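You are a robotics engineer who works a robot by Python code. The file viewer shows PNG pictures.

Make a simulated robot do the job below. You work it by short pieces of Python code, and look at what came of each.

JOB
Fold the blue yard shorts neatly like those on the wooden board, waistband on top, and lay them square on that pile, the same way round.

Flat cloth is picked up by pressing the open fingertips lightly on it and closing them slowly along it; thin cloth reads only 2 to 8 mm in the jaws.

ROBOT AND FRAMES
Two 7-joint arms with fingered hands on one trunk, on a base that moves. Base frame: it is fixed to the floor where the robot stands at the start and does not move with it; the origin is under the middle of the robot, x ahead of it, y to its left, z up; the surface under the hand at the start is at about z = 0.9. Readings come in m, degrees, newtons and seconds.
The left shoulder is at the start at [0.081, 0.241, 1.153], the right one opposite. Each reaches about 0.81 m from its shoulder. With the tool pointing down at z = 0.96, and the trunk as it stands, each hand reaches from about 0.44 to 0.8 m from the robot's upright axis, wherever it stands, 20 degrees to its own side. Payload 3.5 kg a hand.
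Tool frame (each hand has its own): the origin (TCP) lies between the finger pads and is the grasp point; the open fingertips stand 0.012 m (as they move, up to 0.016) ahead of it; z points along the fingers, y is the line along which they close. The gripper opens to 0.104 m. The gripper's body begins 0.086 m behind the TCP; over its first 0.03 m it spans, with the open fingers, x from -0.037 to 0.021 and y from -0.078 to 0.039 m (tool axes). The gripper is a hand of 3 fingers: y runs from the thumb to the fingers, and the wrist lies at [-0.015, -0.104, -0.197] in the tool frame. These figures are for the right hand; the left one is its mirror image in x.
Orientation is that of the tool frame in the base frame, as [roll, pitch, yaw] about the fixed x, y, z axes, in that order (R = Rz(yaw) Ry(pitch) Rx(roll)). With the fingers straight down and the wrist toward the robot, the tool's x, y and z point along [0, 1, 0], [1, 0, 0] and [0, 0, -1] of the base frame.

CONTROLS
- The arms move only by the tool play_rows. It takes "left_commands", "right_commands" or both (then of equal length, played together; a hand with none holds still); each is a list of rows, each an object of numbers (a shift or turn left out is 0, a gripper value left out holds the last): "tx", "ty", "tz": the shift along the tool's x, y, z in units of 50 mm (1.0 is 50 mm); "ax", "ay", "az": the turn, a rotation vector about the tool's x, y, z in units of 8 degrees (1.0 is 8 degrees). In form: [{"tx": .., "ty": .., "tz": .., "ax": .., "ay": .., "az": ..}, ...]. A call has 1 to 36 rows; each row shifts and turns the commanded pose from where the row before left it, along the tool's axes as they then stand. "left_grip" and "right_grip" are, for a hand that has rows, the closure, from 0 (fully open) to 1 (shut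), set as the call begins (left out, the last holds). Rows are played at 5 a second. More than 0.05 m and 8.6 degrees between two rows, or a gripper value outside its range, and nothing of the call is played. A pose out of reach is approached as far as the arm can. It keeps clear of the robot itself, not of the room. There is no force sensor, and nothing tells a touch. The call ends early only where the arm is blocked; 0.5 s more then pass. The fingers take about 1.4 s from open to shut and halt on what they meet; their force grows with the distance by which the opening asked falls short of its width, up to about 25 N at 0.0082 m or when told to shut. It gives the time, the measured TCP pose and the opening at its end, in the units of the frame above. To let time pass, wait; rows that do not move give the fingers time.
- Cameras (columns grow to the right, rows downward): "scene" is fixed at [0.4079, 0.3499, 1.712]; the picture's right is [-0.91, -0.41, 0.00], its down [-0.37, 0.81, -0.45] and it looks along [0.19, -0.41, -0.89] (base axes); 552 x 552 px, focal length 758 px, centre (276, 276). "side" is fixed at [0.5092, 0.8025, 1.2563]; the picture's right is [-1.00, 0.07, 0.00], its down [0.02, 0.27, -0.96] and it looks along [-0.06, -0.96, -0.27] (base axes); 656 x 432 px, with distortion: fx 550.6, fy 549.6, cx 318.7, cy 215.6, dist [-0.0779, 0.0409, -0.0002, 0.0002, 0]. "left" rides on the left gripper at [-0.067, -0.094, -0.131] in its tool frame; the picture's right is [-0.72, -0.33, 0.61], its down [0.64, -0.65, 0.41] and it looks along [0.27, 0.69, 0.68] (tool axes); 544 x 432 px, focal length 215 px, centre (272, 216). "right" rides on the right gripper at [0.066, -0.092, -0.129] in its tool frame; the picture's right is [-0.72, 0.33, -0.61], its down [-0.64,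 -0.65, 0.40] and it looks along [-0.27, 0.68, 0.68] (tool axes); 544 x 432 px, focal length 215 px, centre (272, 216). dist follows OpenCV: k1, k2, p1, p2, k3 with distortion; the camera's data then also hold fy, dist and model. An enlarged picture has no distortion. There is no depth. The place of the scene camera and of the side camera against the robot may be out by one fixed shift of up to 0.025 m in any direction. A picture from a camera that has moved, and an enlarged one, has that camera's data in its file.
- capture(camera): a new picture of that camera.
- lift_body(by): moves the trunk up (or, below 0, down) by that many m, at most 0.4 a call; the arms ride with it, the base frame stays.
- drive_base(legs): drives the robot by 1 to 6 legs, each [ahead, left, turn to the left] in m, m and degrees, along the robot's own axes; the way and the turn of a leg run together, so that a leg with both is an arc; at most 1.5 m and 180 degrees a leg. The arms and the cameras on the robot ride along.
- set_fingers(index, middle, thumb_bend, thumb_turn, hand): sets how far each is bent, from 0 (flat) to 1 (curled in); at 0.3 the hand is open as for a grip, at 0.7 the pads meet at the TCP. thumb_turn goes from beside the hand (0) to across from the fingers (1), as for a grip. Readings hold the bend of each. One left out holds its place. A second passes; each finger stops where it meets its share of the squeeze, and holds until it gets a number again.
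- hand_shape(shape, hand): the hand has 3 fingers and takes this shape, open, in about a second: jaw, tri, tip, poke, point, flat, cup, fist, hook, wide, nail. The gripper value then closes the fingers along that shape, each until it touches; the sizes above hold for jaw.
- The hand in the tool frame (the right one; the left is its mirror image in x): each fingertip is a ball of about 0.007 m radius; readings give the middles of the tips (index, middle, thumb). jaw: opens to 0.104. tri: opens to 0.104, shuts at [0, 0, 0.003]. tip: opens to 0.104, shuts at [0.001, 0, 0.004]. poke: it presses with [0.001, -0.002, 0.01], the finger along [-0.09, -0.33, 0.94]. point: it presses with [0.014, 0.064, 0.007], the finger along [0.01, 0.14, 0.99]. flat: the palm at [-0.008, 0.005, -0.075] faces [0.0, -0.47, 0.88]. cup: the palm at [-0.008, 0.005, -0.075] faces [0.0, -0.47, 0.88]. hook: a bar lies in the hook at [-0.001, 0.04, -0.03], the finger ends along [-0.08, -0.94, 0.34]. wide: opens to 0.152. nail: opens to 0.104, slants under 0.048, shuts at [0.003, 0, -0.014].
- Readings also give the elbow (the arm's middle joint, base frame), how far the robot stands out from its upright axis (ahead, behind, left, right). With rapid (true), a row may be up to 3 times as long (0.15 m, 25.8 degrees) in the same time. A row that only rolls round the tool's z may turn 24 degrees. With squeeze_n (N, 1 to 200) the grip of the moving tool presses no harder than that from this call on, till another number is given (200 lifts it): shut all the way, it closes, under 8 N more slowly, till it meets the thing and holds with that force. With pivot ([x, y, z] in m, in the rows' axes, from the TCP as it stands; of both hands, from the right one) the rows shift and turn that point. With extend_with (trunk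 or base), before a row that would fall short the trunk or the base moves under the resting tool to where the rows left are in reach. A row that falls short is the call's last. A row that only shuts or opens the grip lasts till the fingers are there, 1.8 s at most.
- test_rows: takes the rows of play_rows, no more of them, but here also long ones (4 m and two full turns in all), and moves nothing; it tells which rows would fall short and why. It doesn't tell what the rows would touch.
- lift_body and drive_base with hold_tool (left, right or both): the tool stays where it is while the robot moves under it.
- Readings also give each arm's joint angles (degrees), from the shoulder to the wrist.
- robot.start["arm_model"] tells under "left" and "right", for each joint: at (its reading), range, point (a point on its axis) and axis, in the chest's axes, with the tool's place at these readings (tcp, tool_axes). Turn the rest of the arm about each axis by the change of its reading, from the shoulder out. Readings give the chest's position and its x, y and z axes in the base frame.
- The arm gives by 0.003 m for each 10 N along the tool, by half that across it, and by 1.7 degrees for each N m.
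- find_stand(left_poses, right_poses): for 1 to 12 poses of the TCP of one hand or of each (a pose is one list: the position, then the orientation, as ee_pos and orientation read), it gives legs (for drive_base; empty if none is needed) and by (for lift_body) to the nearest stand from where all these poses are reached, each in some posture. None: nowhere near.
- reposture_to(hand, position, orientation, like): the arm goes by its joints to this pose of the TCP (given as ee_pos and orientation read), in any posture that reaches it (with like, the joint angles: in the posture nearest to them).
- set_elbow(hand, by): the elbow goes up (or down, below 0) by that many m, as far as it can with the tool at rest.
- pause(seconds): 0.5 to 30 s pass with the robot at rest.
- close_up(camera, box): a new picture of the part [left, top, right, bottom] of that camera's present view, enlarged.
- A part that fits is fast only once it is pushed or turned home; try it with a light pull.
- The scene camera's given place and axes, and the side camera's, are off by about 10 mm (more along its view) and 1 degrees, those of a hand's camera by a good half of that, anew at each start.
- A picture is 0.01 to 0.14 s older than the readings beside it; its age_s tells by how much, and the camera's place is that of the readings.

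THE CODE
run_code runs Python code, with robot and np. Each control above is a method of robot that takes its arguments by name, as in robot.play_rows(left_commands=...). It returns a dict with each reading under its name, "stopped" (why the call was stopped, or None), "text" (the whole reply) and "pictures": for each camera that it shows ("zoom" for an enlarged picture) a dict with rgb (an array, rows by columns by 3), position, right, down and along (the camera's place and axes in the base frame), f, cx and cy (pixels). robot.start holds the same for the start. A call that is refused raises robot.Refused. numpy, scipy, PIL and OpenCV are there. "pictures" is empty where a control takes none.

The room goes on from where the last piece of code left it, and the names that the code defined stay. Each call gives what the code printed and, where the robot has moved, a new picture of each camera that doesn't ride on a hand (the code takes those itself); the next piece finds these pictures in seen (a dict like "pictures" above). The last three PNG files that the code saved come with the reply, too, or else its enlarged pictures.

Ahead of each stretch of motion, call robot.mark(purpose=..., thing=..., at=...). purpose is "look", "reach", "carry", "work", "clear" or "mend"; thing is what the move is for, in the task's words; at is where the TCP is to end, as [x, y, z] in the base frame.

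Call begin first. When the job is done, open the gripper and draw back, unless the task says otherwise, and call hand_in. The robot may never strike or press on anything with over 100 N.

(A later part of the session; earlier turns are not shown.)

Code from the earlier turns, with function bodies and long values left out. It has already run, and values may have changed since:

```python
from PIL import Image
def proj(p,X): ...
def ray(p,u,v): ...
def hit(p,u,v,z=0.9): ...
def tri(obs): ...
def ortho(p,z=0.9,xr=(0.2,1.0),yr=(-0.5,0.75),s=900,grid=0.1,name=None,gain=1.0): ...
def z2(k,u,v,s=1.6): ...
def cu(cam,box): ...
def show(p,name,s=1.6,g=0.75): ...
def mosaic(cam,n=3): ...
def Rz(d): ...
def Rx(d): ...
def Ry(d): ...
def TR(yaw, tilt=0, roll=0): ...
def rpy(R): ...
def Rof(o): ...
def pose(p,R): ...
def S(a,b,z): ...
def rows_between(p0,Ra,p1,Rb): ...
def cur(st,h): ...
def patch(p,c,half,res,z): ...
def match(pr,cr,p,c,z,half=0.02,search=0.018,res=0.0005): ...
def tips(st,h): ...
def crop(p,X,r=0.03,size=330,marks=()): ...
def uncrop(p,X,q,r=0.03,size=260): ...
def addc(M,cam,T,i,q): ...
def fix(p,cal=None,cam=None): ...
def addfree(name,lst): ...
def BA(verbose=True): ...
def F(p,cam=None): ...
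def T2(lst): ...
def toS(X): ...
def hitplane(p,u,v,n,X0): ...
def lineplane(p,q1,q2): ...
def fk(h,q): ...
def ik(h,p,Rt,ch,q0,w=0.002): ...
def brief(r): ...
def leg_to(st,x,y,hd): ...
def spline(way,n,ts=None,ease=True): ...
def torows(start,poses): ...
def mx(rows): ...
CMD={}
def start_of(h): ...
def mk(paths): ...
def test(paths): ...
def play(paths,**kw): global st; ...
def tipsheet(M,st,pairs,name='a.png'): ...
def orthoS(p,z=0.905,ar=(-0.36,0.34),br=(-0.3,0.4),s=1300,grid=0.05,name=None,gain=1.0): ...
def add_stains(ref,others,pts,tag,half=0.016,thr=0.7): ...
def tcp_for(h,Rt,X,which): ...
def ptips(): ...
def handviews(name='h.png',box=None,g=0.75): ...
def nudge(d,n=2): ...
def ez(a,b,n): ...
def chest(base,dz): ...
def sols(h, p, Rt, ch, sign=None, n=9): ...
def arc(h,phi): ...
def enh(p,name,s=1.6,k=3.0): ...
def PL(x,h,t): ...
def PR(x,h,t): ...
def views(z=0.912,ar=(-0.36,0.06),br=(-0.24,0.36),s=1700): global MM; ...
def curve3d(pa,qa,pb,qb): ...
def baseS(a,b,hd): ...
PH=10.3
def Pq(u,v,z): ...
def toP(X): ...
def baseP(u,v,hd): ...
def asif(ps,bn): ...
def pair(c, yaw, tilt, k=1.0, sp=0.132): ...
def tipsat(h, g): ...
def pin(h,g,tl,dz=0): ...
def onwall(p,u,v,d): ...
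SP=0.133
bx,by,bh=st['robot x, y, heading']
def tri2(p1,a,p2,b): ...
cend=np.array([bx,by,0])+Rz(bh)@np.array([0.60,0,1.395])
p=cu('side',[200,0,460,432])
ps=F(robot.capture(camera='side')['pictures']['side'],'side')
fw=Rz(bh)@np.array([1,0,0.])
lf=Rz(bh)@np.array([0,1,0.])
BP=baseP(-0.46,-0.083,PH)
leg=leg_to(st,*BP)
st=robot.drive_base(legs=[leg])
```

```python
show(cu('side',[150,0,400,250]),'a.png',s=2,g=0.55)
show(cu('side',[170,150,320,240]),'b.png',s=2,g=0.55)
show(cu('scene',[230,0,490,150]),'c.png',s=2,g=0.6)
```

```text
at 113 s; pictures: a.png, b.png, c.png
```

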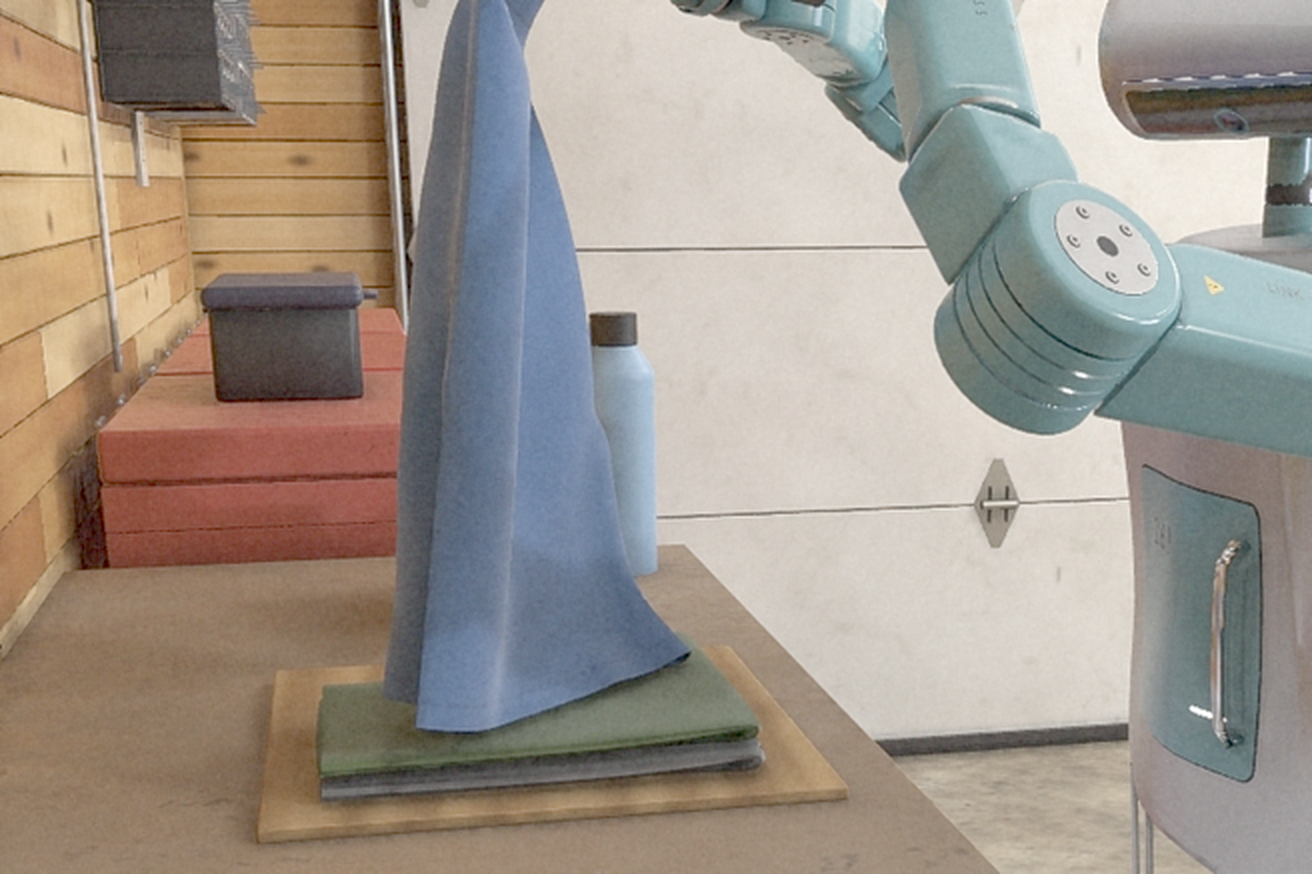

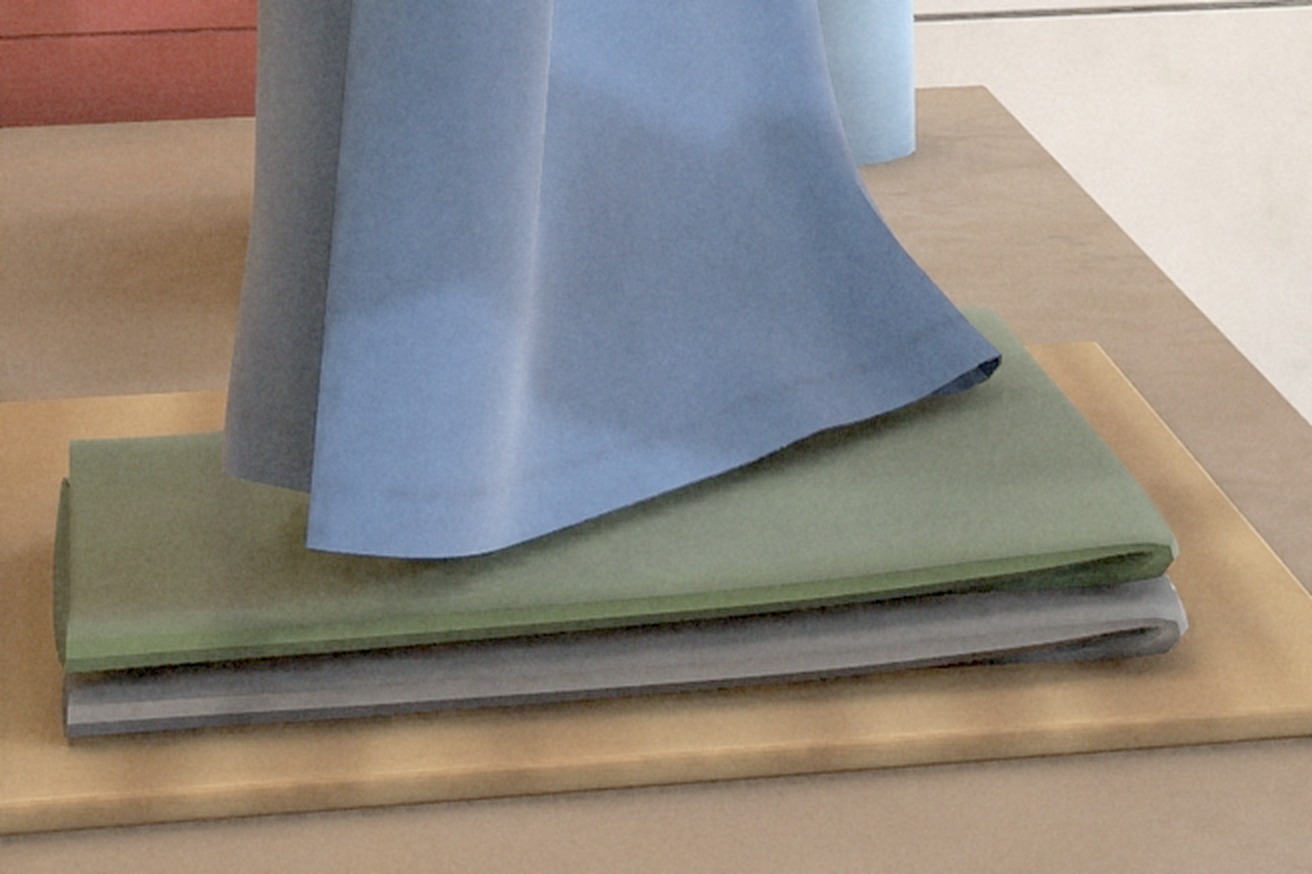

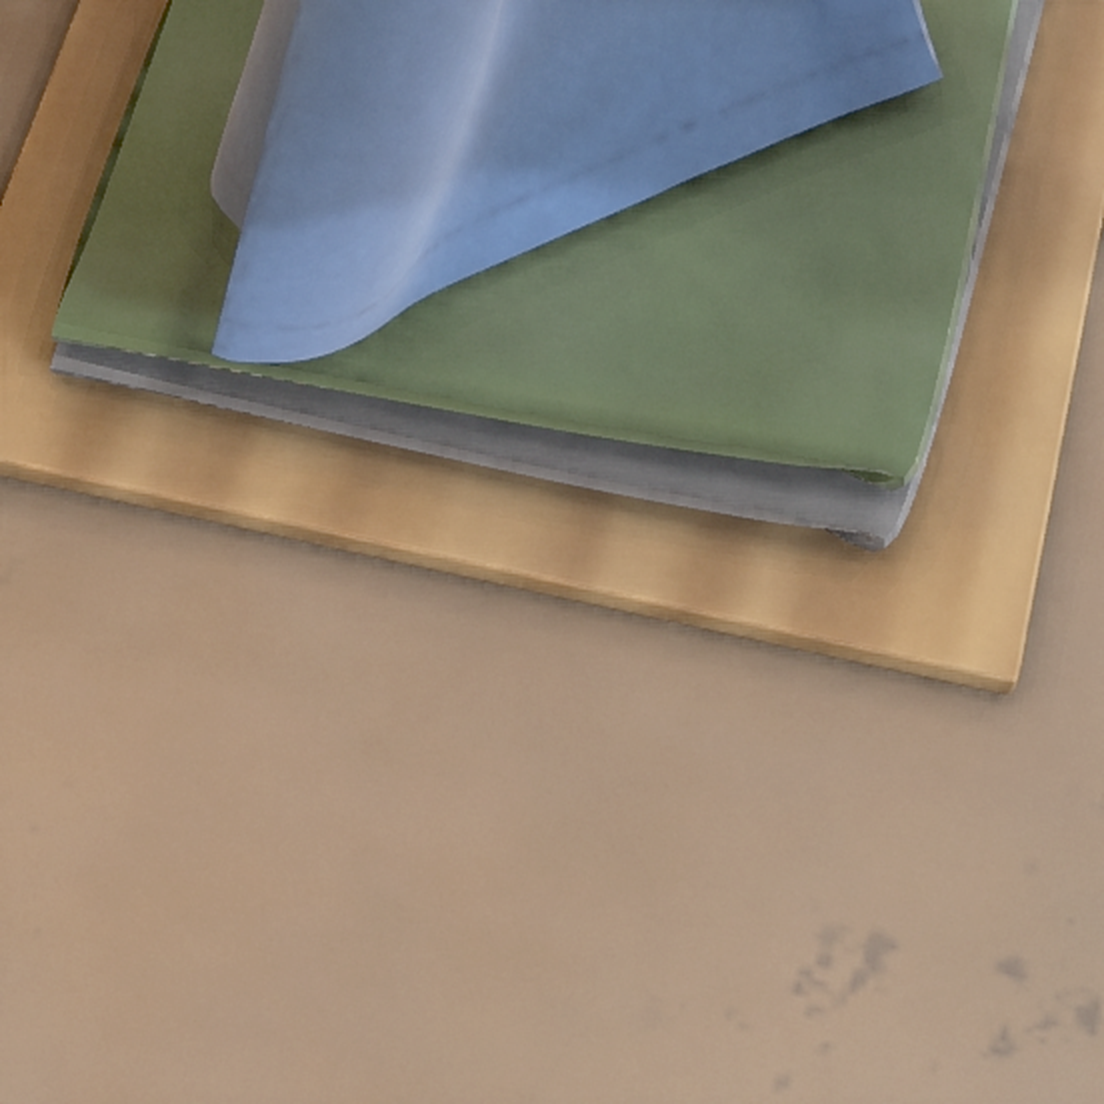

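```python
pb=cu('side',[170,150,320,240]); pc=cu('scene',[230,0,490,150]); pa=cu('side',[150,0,400,250])
Fb,Fc,Fa=F(pb,'side'),F(pc,'scene'),F(pa,'side')
for a_,b_ in [((307,549),(213,356)),((1000,358),(941,77)),((1170,545),(905,484))]:
    X,e=tri2(Fb,(a_[0]/2,a_[1]/2),Fc,(b_[0]/2,b_[1]/2)); print(toP(X).round(4),round(e,4))
show(cu('side',[250,165,300,200]),'a.png',s=2,g=0.5)
```

```text
[0.2082 0.0297 0.9595] 0.0004
[ 0.0149 -0.1472  0.9519] 0.0001
[0.     0.0066 0.94  ] 0.0012
at 113 s; pictures: a.png
```

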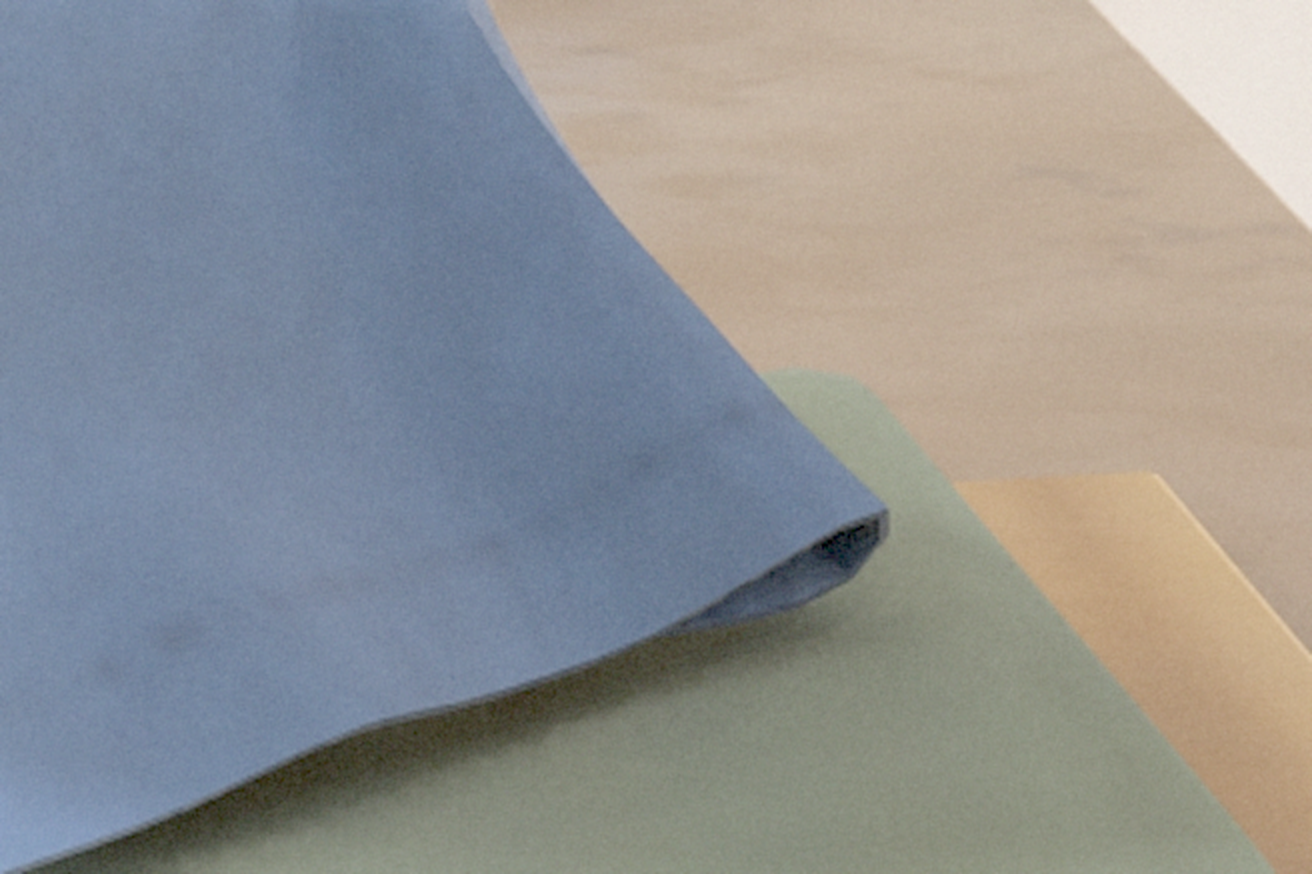

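```python
w=pair(Pq(0.18,-0.11,1.422),PH,65,0.85,SP); w0=pair(Pq(0.14,-0.10,1.415),PH-0.8,63,0.85,SP)
paths={h:spline([cur(st,h),w0[h],w[h]],5,ts=[0,0.45,1]) for h in w}
t=robot.test_rows(**mk(paths))['text']; print(t.split('\n')[0])
if 'every row' in t:
    robot.mark(purpose='carry',thing='blue yard shorts over the far end of the pile',at=[round(float(x),3) for x in w['left'][0]])
    play(paths)
```

```text
every row is in reach
left off (a,b,z mm) [-0.1 -0.2  0.1] deg 0.25
right off (a,b,z mm) [-0.3  0.8 -0.1] deg 0.44
t 114.8 stopped None base [0.0255, -0.4775, 8.7] chest [0.0912, -0.464, 1.153]
  left S [-0.0498 -0.4877  1.4221] [114.5, 4.4, 89.4] w 0.0019 bend [0.7, 0.69, 0.69, 1.0] q [108.4, 13.8, -48.1, 87.0, 12.2, -68.0, 52.0] elb [0.355, -0.128, 1.212]
  right S [-0.0553 -0.6197  1.4219] [113.5, -8.4, 123.3] w 0.0 bend [0.68, 0.72, 0.71, 1.0] q [142.3, 33.9, -102.8, 87.4, -149.6, 30.0, -84.6] elb [0.368, -0.812, 1.324]
at 115 s; pictures: scene, side
```

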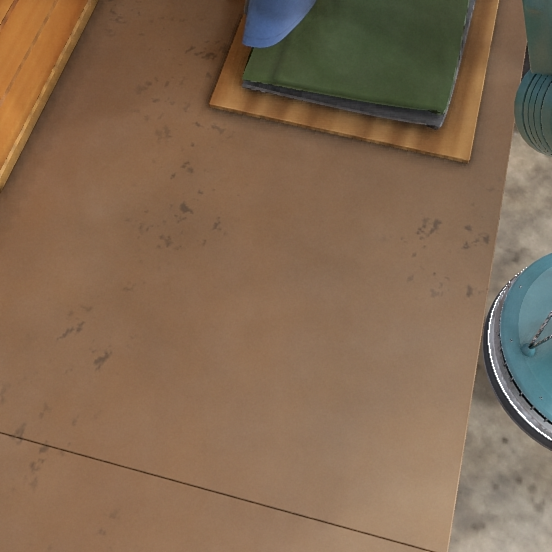

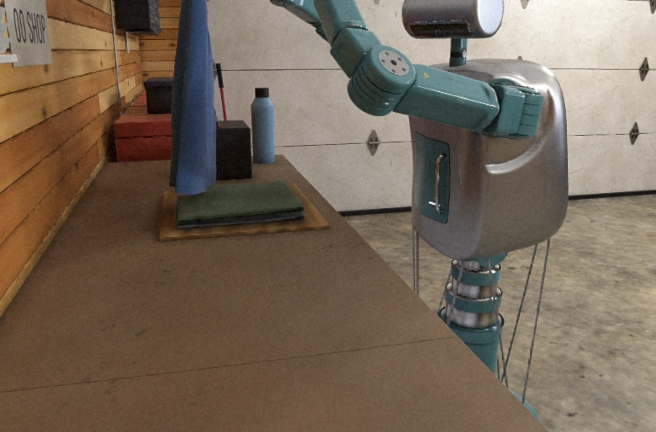

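```python
def pileviews(box=[150,130,330,240]):
    global pb,pc,Fb,Fc
    pb=cu('side',box); pc=cu('scene',[200,0,490,170]); Fb,Fc=F(pb,'side'),F(pc,'scene')
    show(pb,'b.png',s=2,g=0.55); show(pc,'c.png',s=2,g=0.6)
def T(a_,b_):
    X,e=tri2(Fb,(a_[0]/2,a_[1]/2),Fc,(b_[0]/2,b_[1]/2)); print(toP(X).round(4),round(e,4)); return toP(X)
pl_=robot.capture(camera='left')['pictures']['left']; pr_=robot.capture(camera='right')['pictures']['right']
Image.fromarray((255*(np.hstack([pl_['rgb'],pr_['rgb']])/255.)**0.7).astype(np.uint8)).resize((1632,648)).save('a.png')
pileviews()
```

```text
at 118 s; pictures: a.png, b.png, c.png
```

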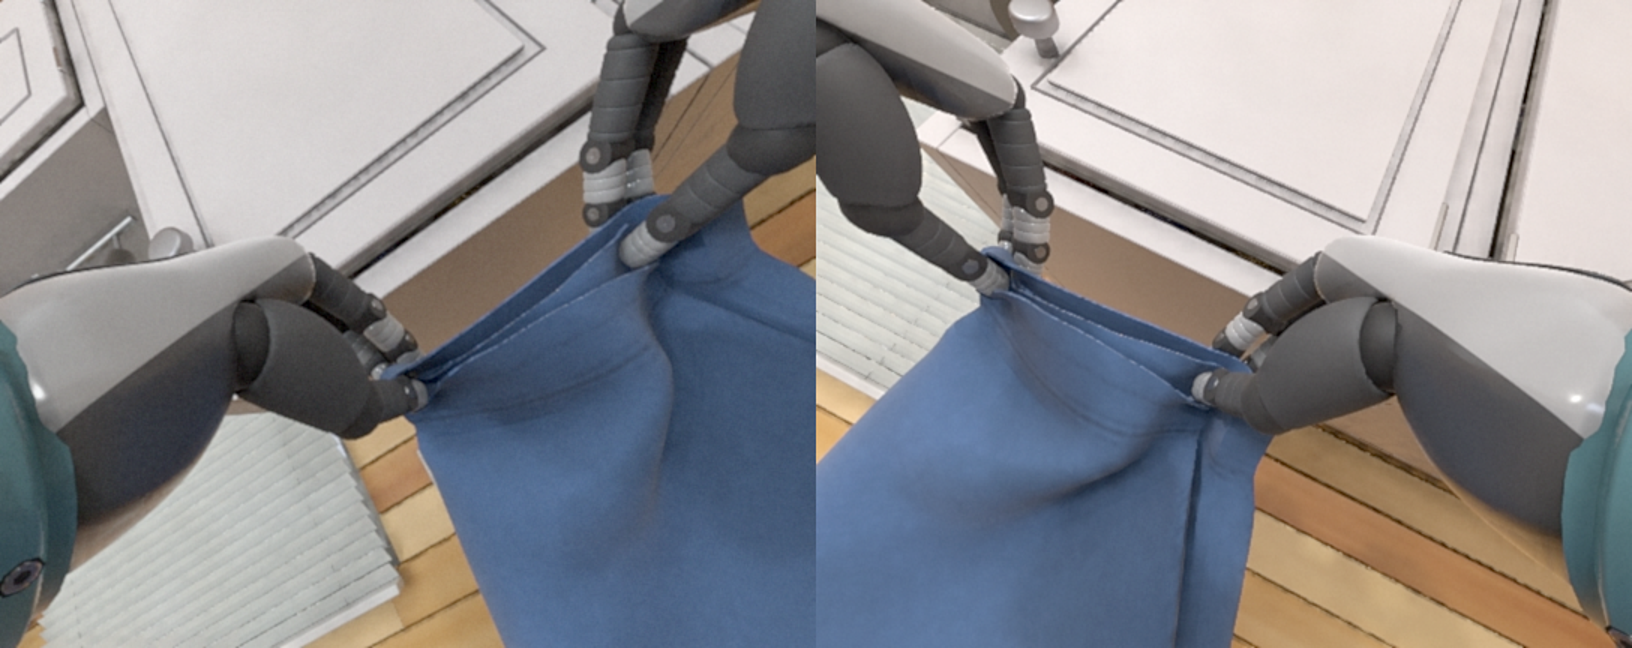

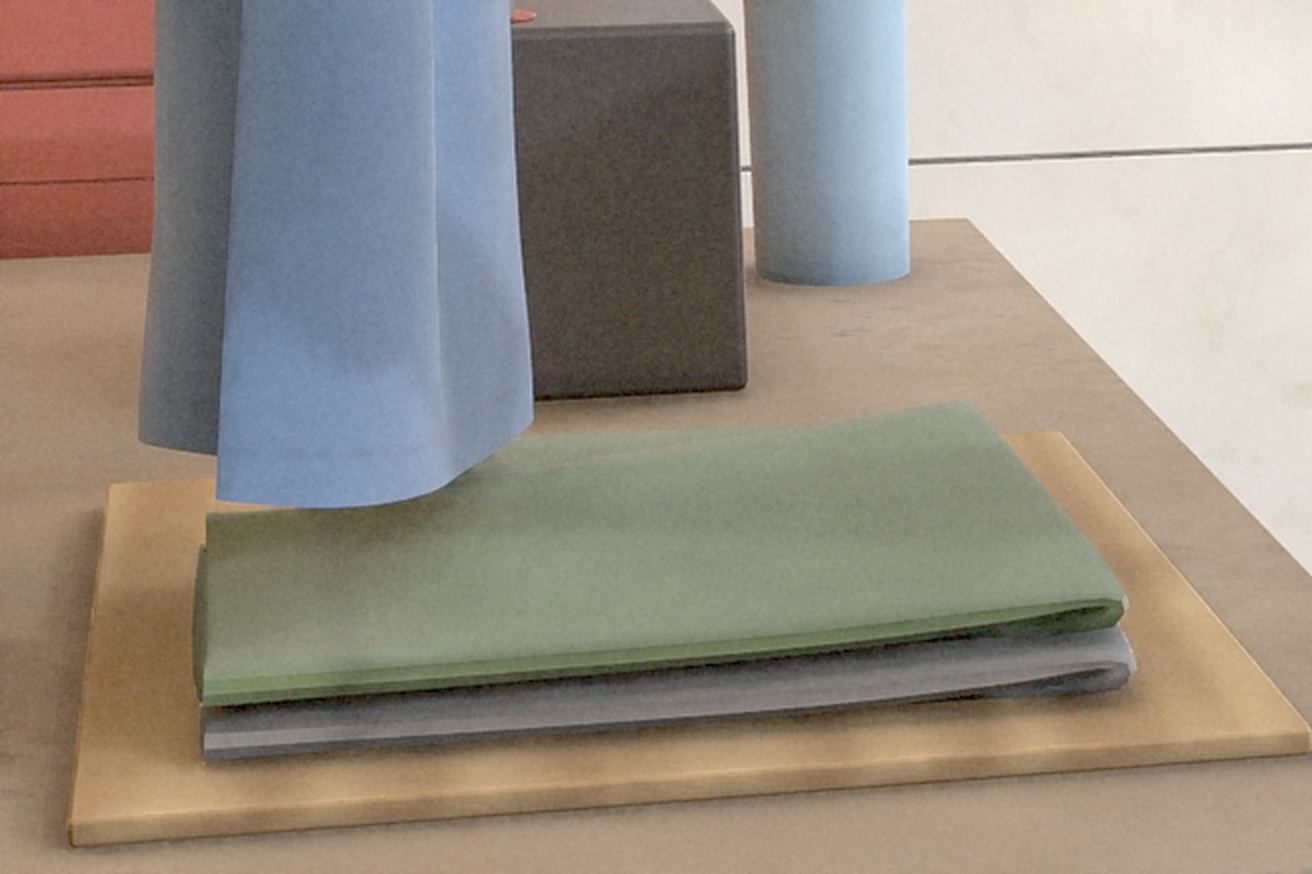

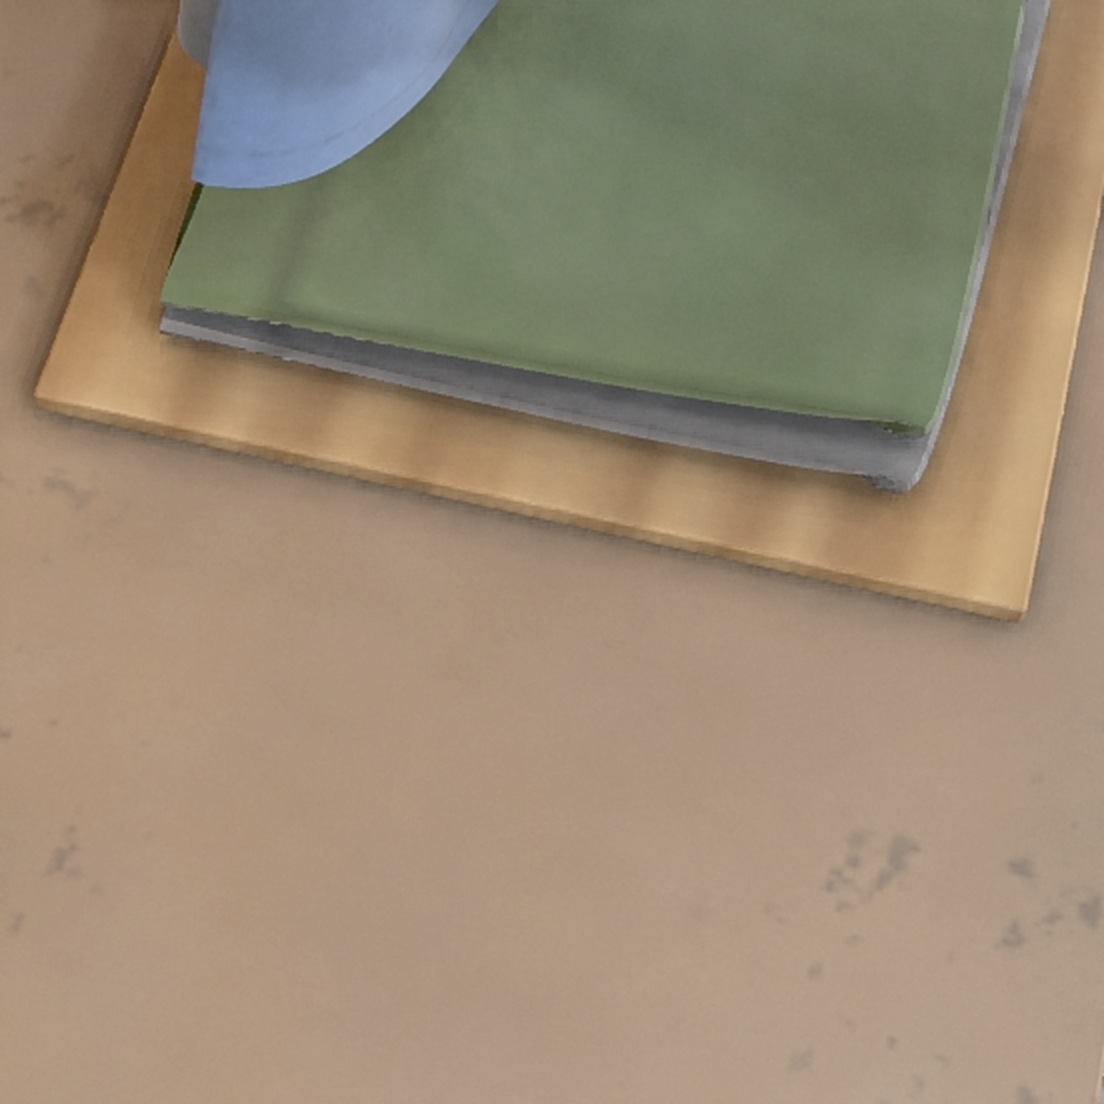

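```python
T((216,497),(191,181))
def curveP(qa,qb):
    qb=np.array(qb,float); d=np.concatenate([np.linspace(qb[i],qb[i+1],25) for i in range(len(qb)-1)])
    for q in qa:
        rs=[tri2(Fb,(q[0]/2,q[1]/2),Fc,(r[0]/2,r[1]/2)) for r in d]; i=int(np.argmin([r[1] for r in rs])); print(q,toP(rs[i][0]).round(3),round(rs[i][1],4))
curveP([(320,507),(400,499),(445,484),(480,460),(510,440)],[(191,181),(250,187),(310,175),(370,145),(420,102),(460,50),(497,0)])
curveP([(170,450),(200,455)],[(180,45),(190,60),(205,70)])
# cabinet's lower front edge seen from the hand cameras
Fl,Fr=F(pl_,'left'),F(pr_,'right')
for p_,uvs in [(Fl,[(420/1.5,275/1.5),(560/1.5,175/1.5)]),(Fr,[((1100-816)/1.5,228/1.5),((1250-816)/1.5,288/1.5)])]:
    for uv in uvs: print('edge at z 1.487:',toP(hit(p_,*uv,1.487)).round(3))
for p_,uvs in [(Fl,[(420/1.5,240/1.5),(560/1.5,135/1.5)]),(Fr,[((1100-816)/1.5,180/1.5),((1250-816)/1.5,238/1.5)])]:
    for uv in uvs: print('door edge at z 1.50:',toP(hit(p_,*uv,1.50)).round(3))
print(toP(Fl['position']),toP(Fr['position']))
```

```text
[0.2552 0.005  0.9862] 0.0033
(320, 507) [ 0.229 -0.008  0.979] 0.0003
(400, 499) [ 0.206 -0.035  0.973] 0.0001
(445, 484) [ 0.191 -0.068  0.969] 0.0
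(480, 460) [ 0.178 -0.127  0.961] 0.0006
(510, 440) [ 0.173 -0.115  0.971] 0.0081
(170, 450) [ 0.269 -0.046  0.989] 0.0
(200, 455) [ 0.261 -0.041  0.988] 0.0006
edge at z 1.487: [ 0.215 -0.08   1.487]
edge at z 1.487: [ 0.209 -0.185  1.487]
edge at z 1.487: [ 0.211 -0.054  1.487]
edge at z 1.487: [ 0.194 -0.166  1.487]
door edge at z 1.50: [ 0.199 -0.092  1.5  ]
door edge at z 1.50: [ 0.193 -0.191  1.5  ]
door edge at z 1.50: [ 0.177 -0.056  1.5  ]
door edge at z 1.50: [ 0.165 -0.155  1.5  ]
[ 0.01596751 -0.07981956  1.39509496] [ 0.01167168 -0.17396361  1.39739065]
at 118 s; pictures: none, as the robot has not moved
```

```python
pL,RL=cur(st,'left')
tops=[]
for uv in [(1020,88),(1005,72),(960,38),(915,5),(1040,150),(1052,203)]:
    r=ray(Fr,(uv[0]-816)/1.5,uv[1]/1.5); nx=RL[:,0]; X=Fr['position']+r*((pL-Fr['position'])@nx)/(r@nx); tops.append(toP(X)-toP(pL)); print(np.round(tops[-1],3))
w=pair(Pq(0.25,-0.152,1.408),PH,67,0.85,SP)
paths={h:spline([CMD[h],w[h]],6) for h in w}
t=robot.test_rows(**mk(paths))['text']; print(t.split('\n')[0])
print('top z',1.408+max(x[2] for x in tops))
```

```text
[-0.049  0.015  0.076]
[-0.057  0.017  0.074]
[-0.074  0.019  0.065]
[-0.087  0.021  0.057]
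[-0.024  0.01   0.066]
[-0.     0.004  0.052]
every row is in reach
top z 1.4841932652630123
at 121 s; pictures: scene, side
```

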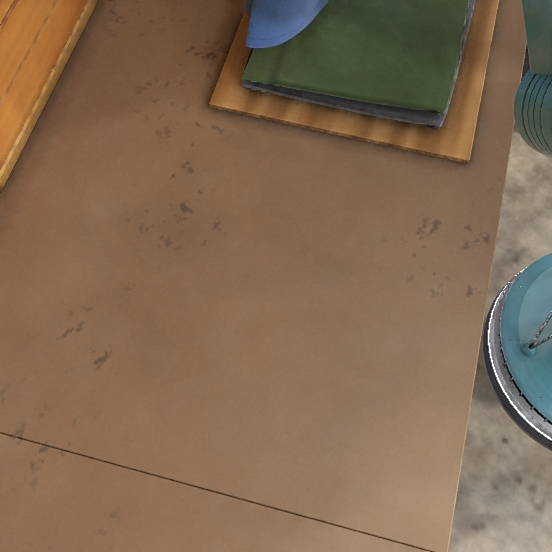

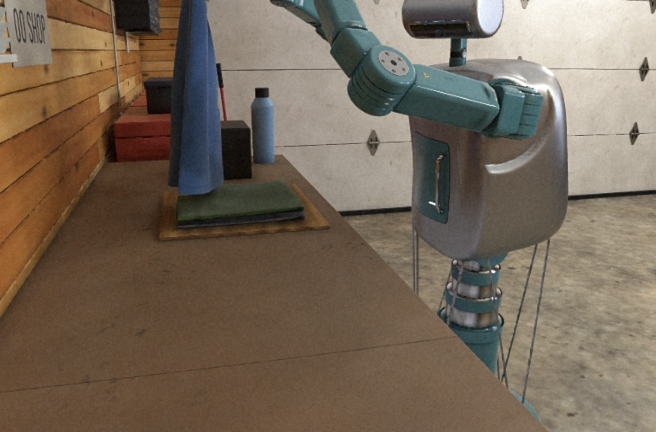

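```python
w=pair(Pq(0.245,-0.152,1.400),PH,67,0.85,SP)
paths={h:spline([CMD[h],w[h]],6) for h in w}
robot.mark(purpose='carry',thing='blue yard shorts over the far end of the pile',at=[round(float(x),3) for x in w['left'][0]])
play(paths); pileviews([130,130,310,240])
```

```text
left off (a,b,z mm) [-1.   0.   0.2] deg 0.14
right off (a,b,z mm) [-1.4  0.7  0.4] deg 0.06
t 123.0 stopped None base [0.0255, -0.4775, 8.7] chest [0.0907, -0.464, 1.1534]
  left S [ 0.0126 -0.5321  1.4002] [112.6, 4.0, 89.2] w 0.0019 bend [0.7, 0.69, 0.69, 1.0] q [107.8, 5.3, -52.3, 68.5, 3.6, -53.8, 56.6] elb [0.367, -0.173, 1.208]
  right S [ 0.0069 -0.6643  1.4004] [111.6, -8.1, 123.7] w 0.0 bend [0.68, 0.72, 0.71, 1.0] q [129.7, 33.3, -95.2, 73.7, -155.0, 19.1, -91.1] elb [0.4, -0.803, 1.28]
at 123 s; pictures: scene, side, b.png, c.png
```

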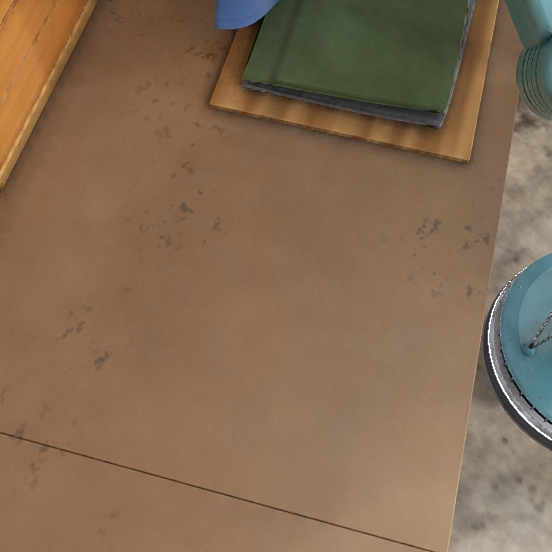

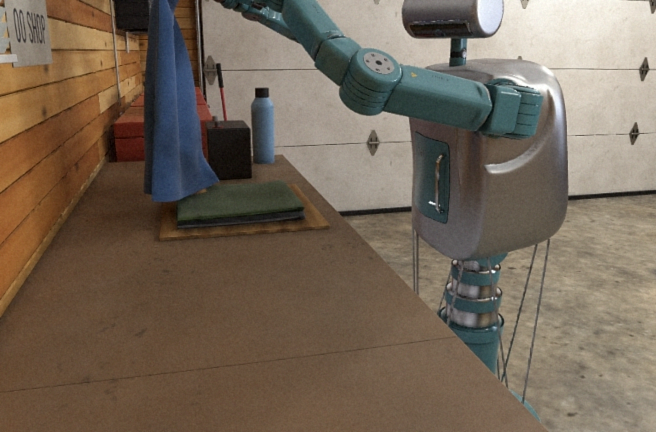

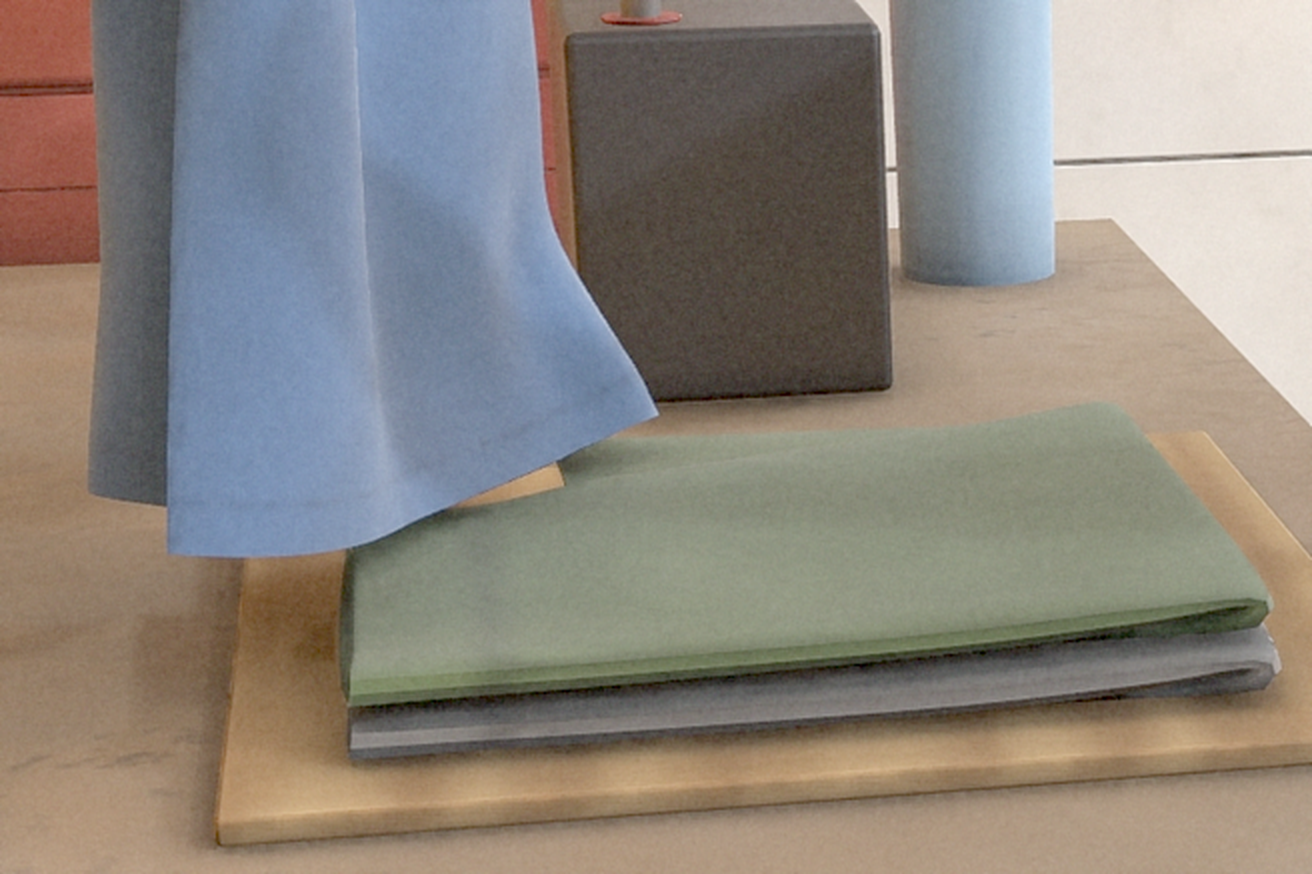

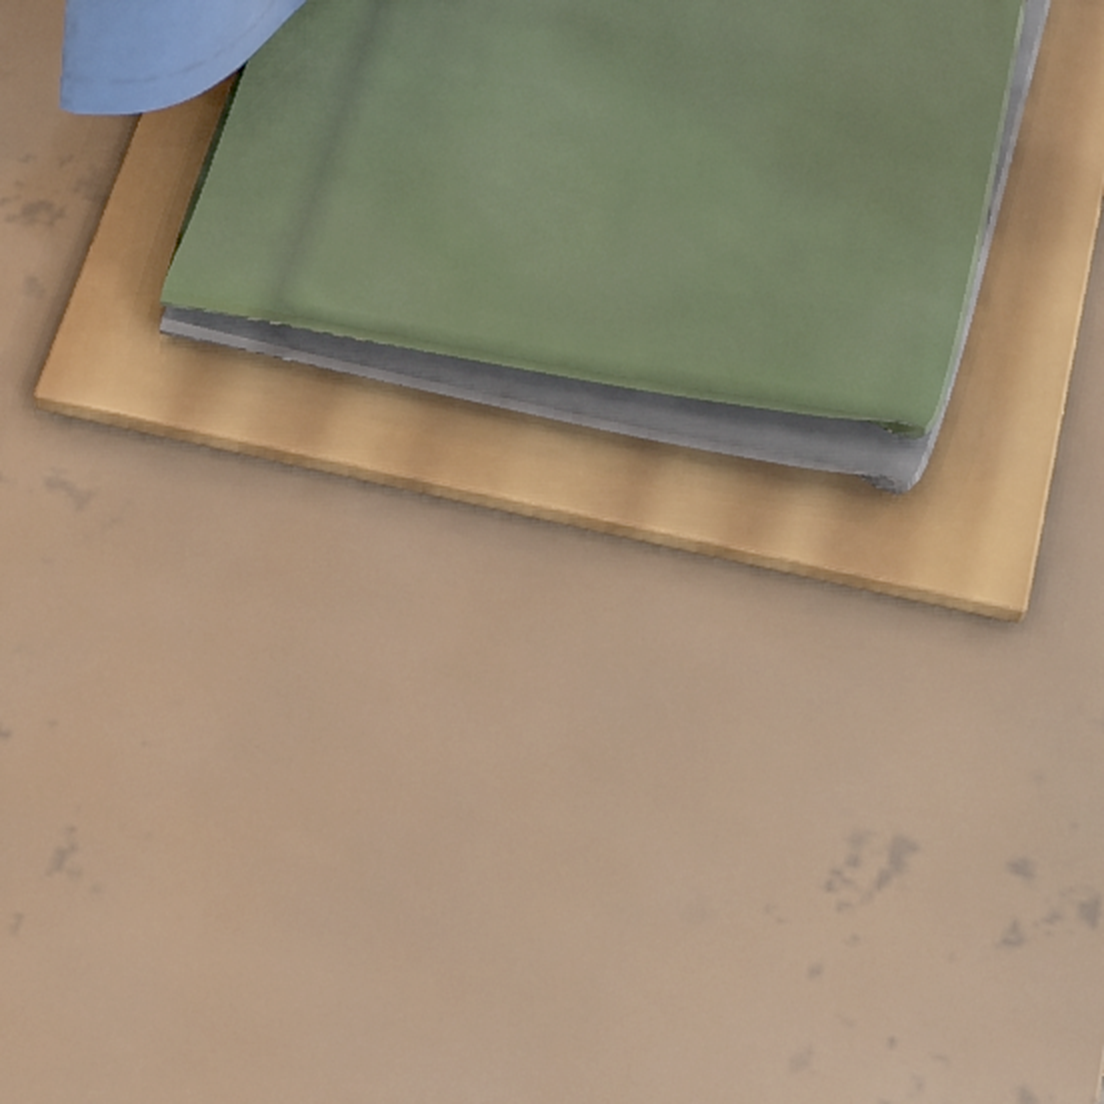

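```python
pileviews([130,130,310,240]); show(cu('side',[170,155,240,200]),'a.png',s=2,g=0.5)
for z in (0.93,0.94,0.95,0.96): print(z,toP(hit(Fb,658/2,415/2,z)).round(3))
```

```text
0.93 [ 0.156 -0.322  0.93 ]
0.94 [ 0.159 -0.279  0.94 ]
0.95 [ 0.161 -0.235  0.95 ]
0.96 [ 0.164 -0.192  0.96 ]
at 125 s; pictures: b.png, c.png, a.png
```

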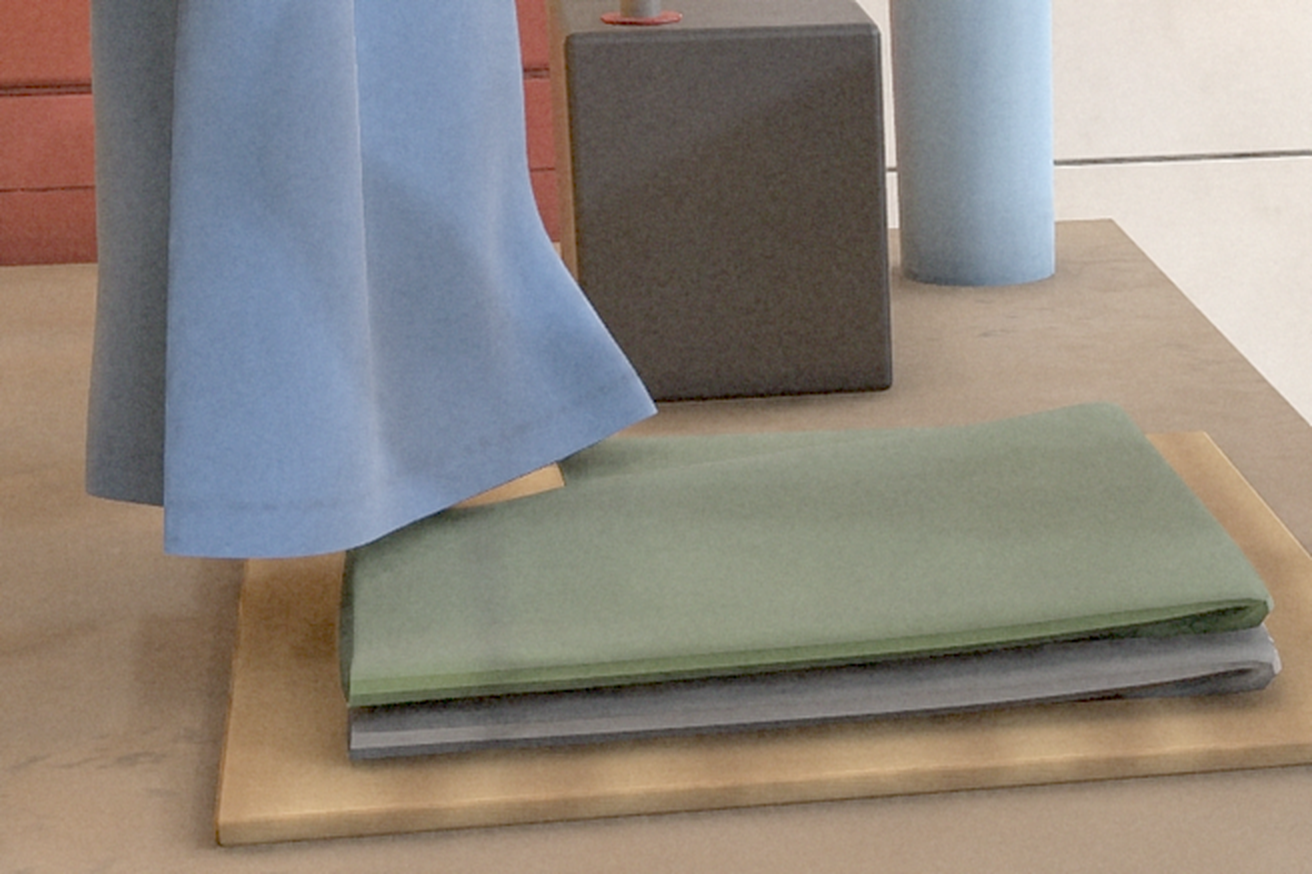

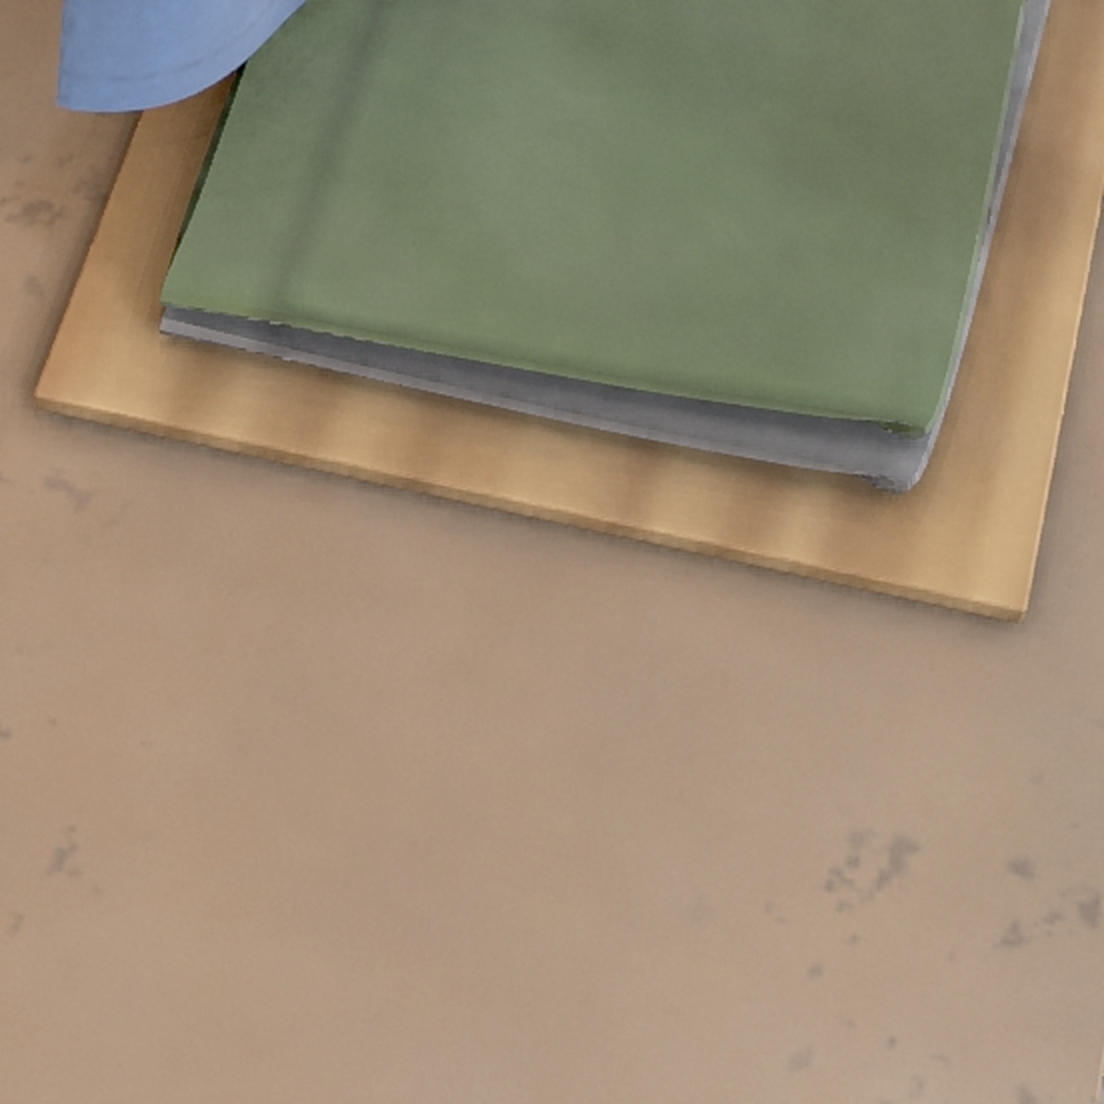

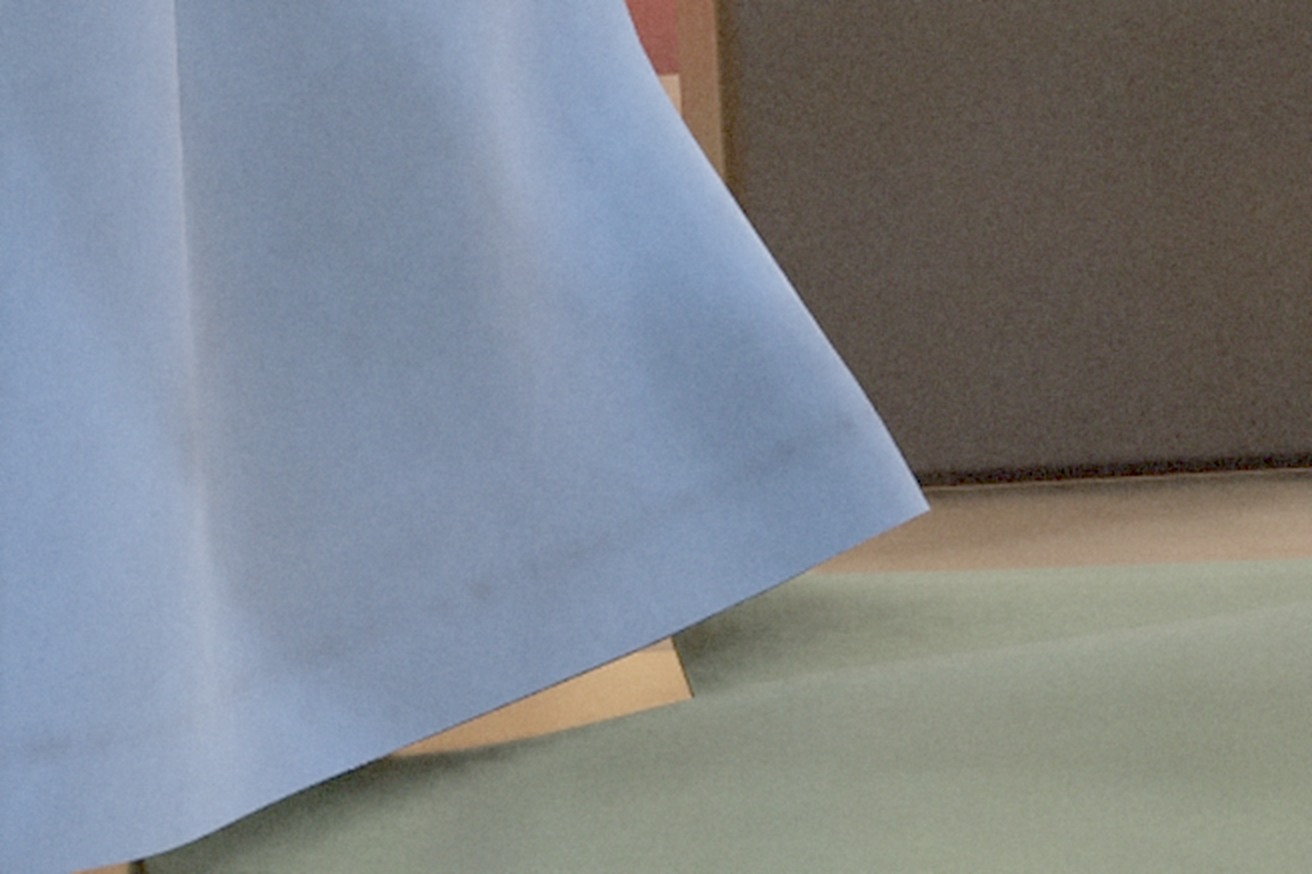

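```python
w=pair(Pq(0.258,-0.155,1.399),PH+16,67,0.85,SP)
paths={h:spline([CMD[h],w[h]],5) for h in w}
t=robot.test_rows(**mk(paths))['text']; print(t.split('\n')[0])
if 'every row' in t:
    robot.mark(purpose='carry',thing='blue yard shorts: hem square over the far end of the pile',at=[round(float(x),3) for x in w['left'][0]])
    play(paths)
```

```text
every row is in reach
left off (a,b,z mm) [ 0.3 -0.4  0. ] deg 0.2
right off (a,b,z mm) [-0.6  0.3  0.1] deg 0.15
t 127.3 stopped None base [0.0256, -0.4775, 8.7] chest [0.0924, -0.4638, 1.1494]
  left S [ 0.0084 -0.5379  1.399 ] [112.7, 4.0, 104.9] w 0.0019 bend [0.7, 0.69, 0.69, 1.0] q [113.9, -3.0, -59.9, 59.9, -6.1, -68.3, 64.9] elb [0.366, -0.22, 1.231]
  right S [ 0.039  -0.6664  1.3991] [111.6, -8.0, 139.8] w 0.0 bend [0.68, 0.72, 0.71, 1.0] q [134.2, 21.4, -120.0, 42.6, -138.4, -21.9, -85.1] elb [0.407, -0.747, 1.296]
at 127 s; pictures: scene, side
```

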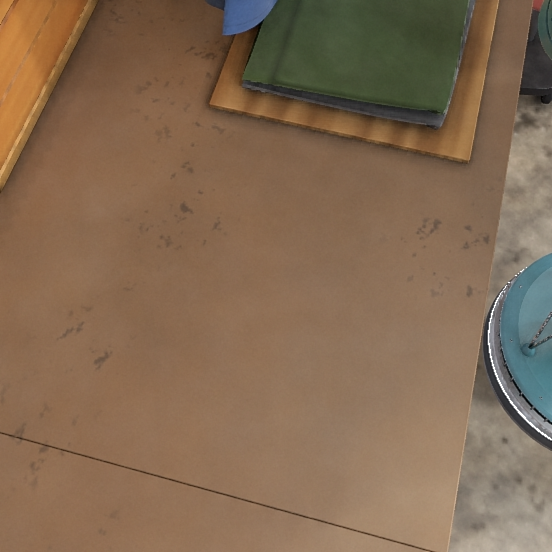

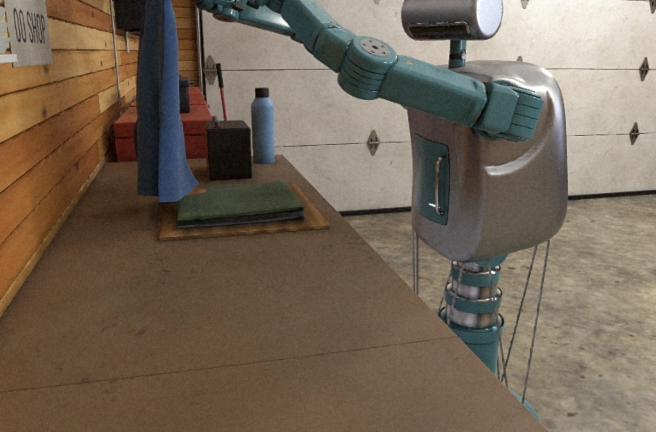

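```python
pileviews([130,130,310,240])
```

```text
at 130 s; pictures: b.png, c.png
```

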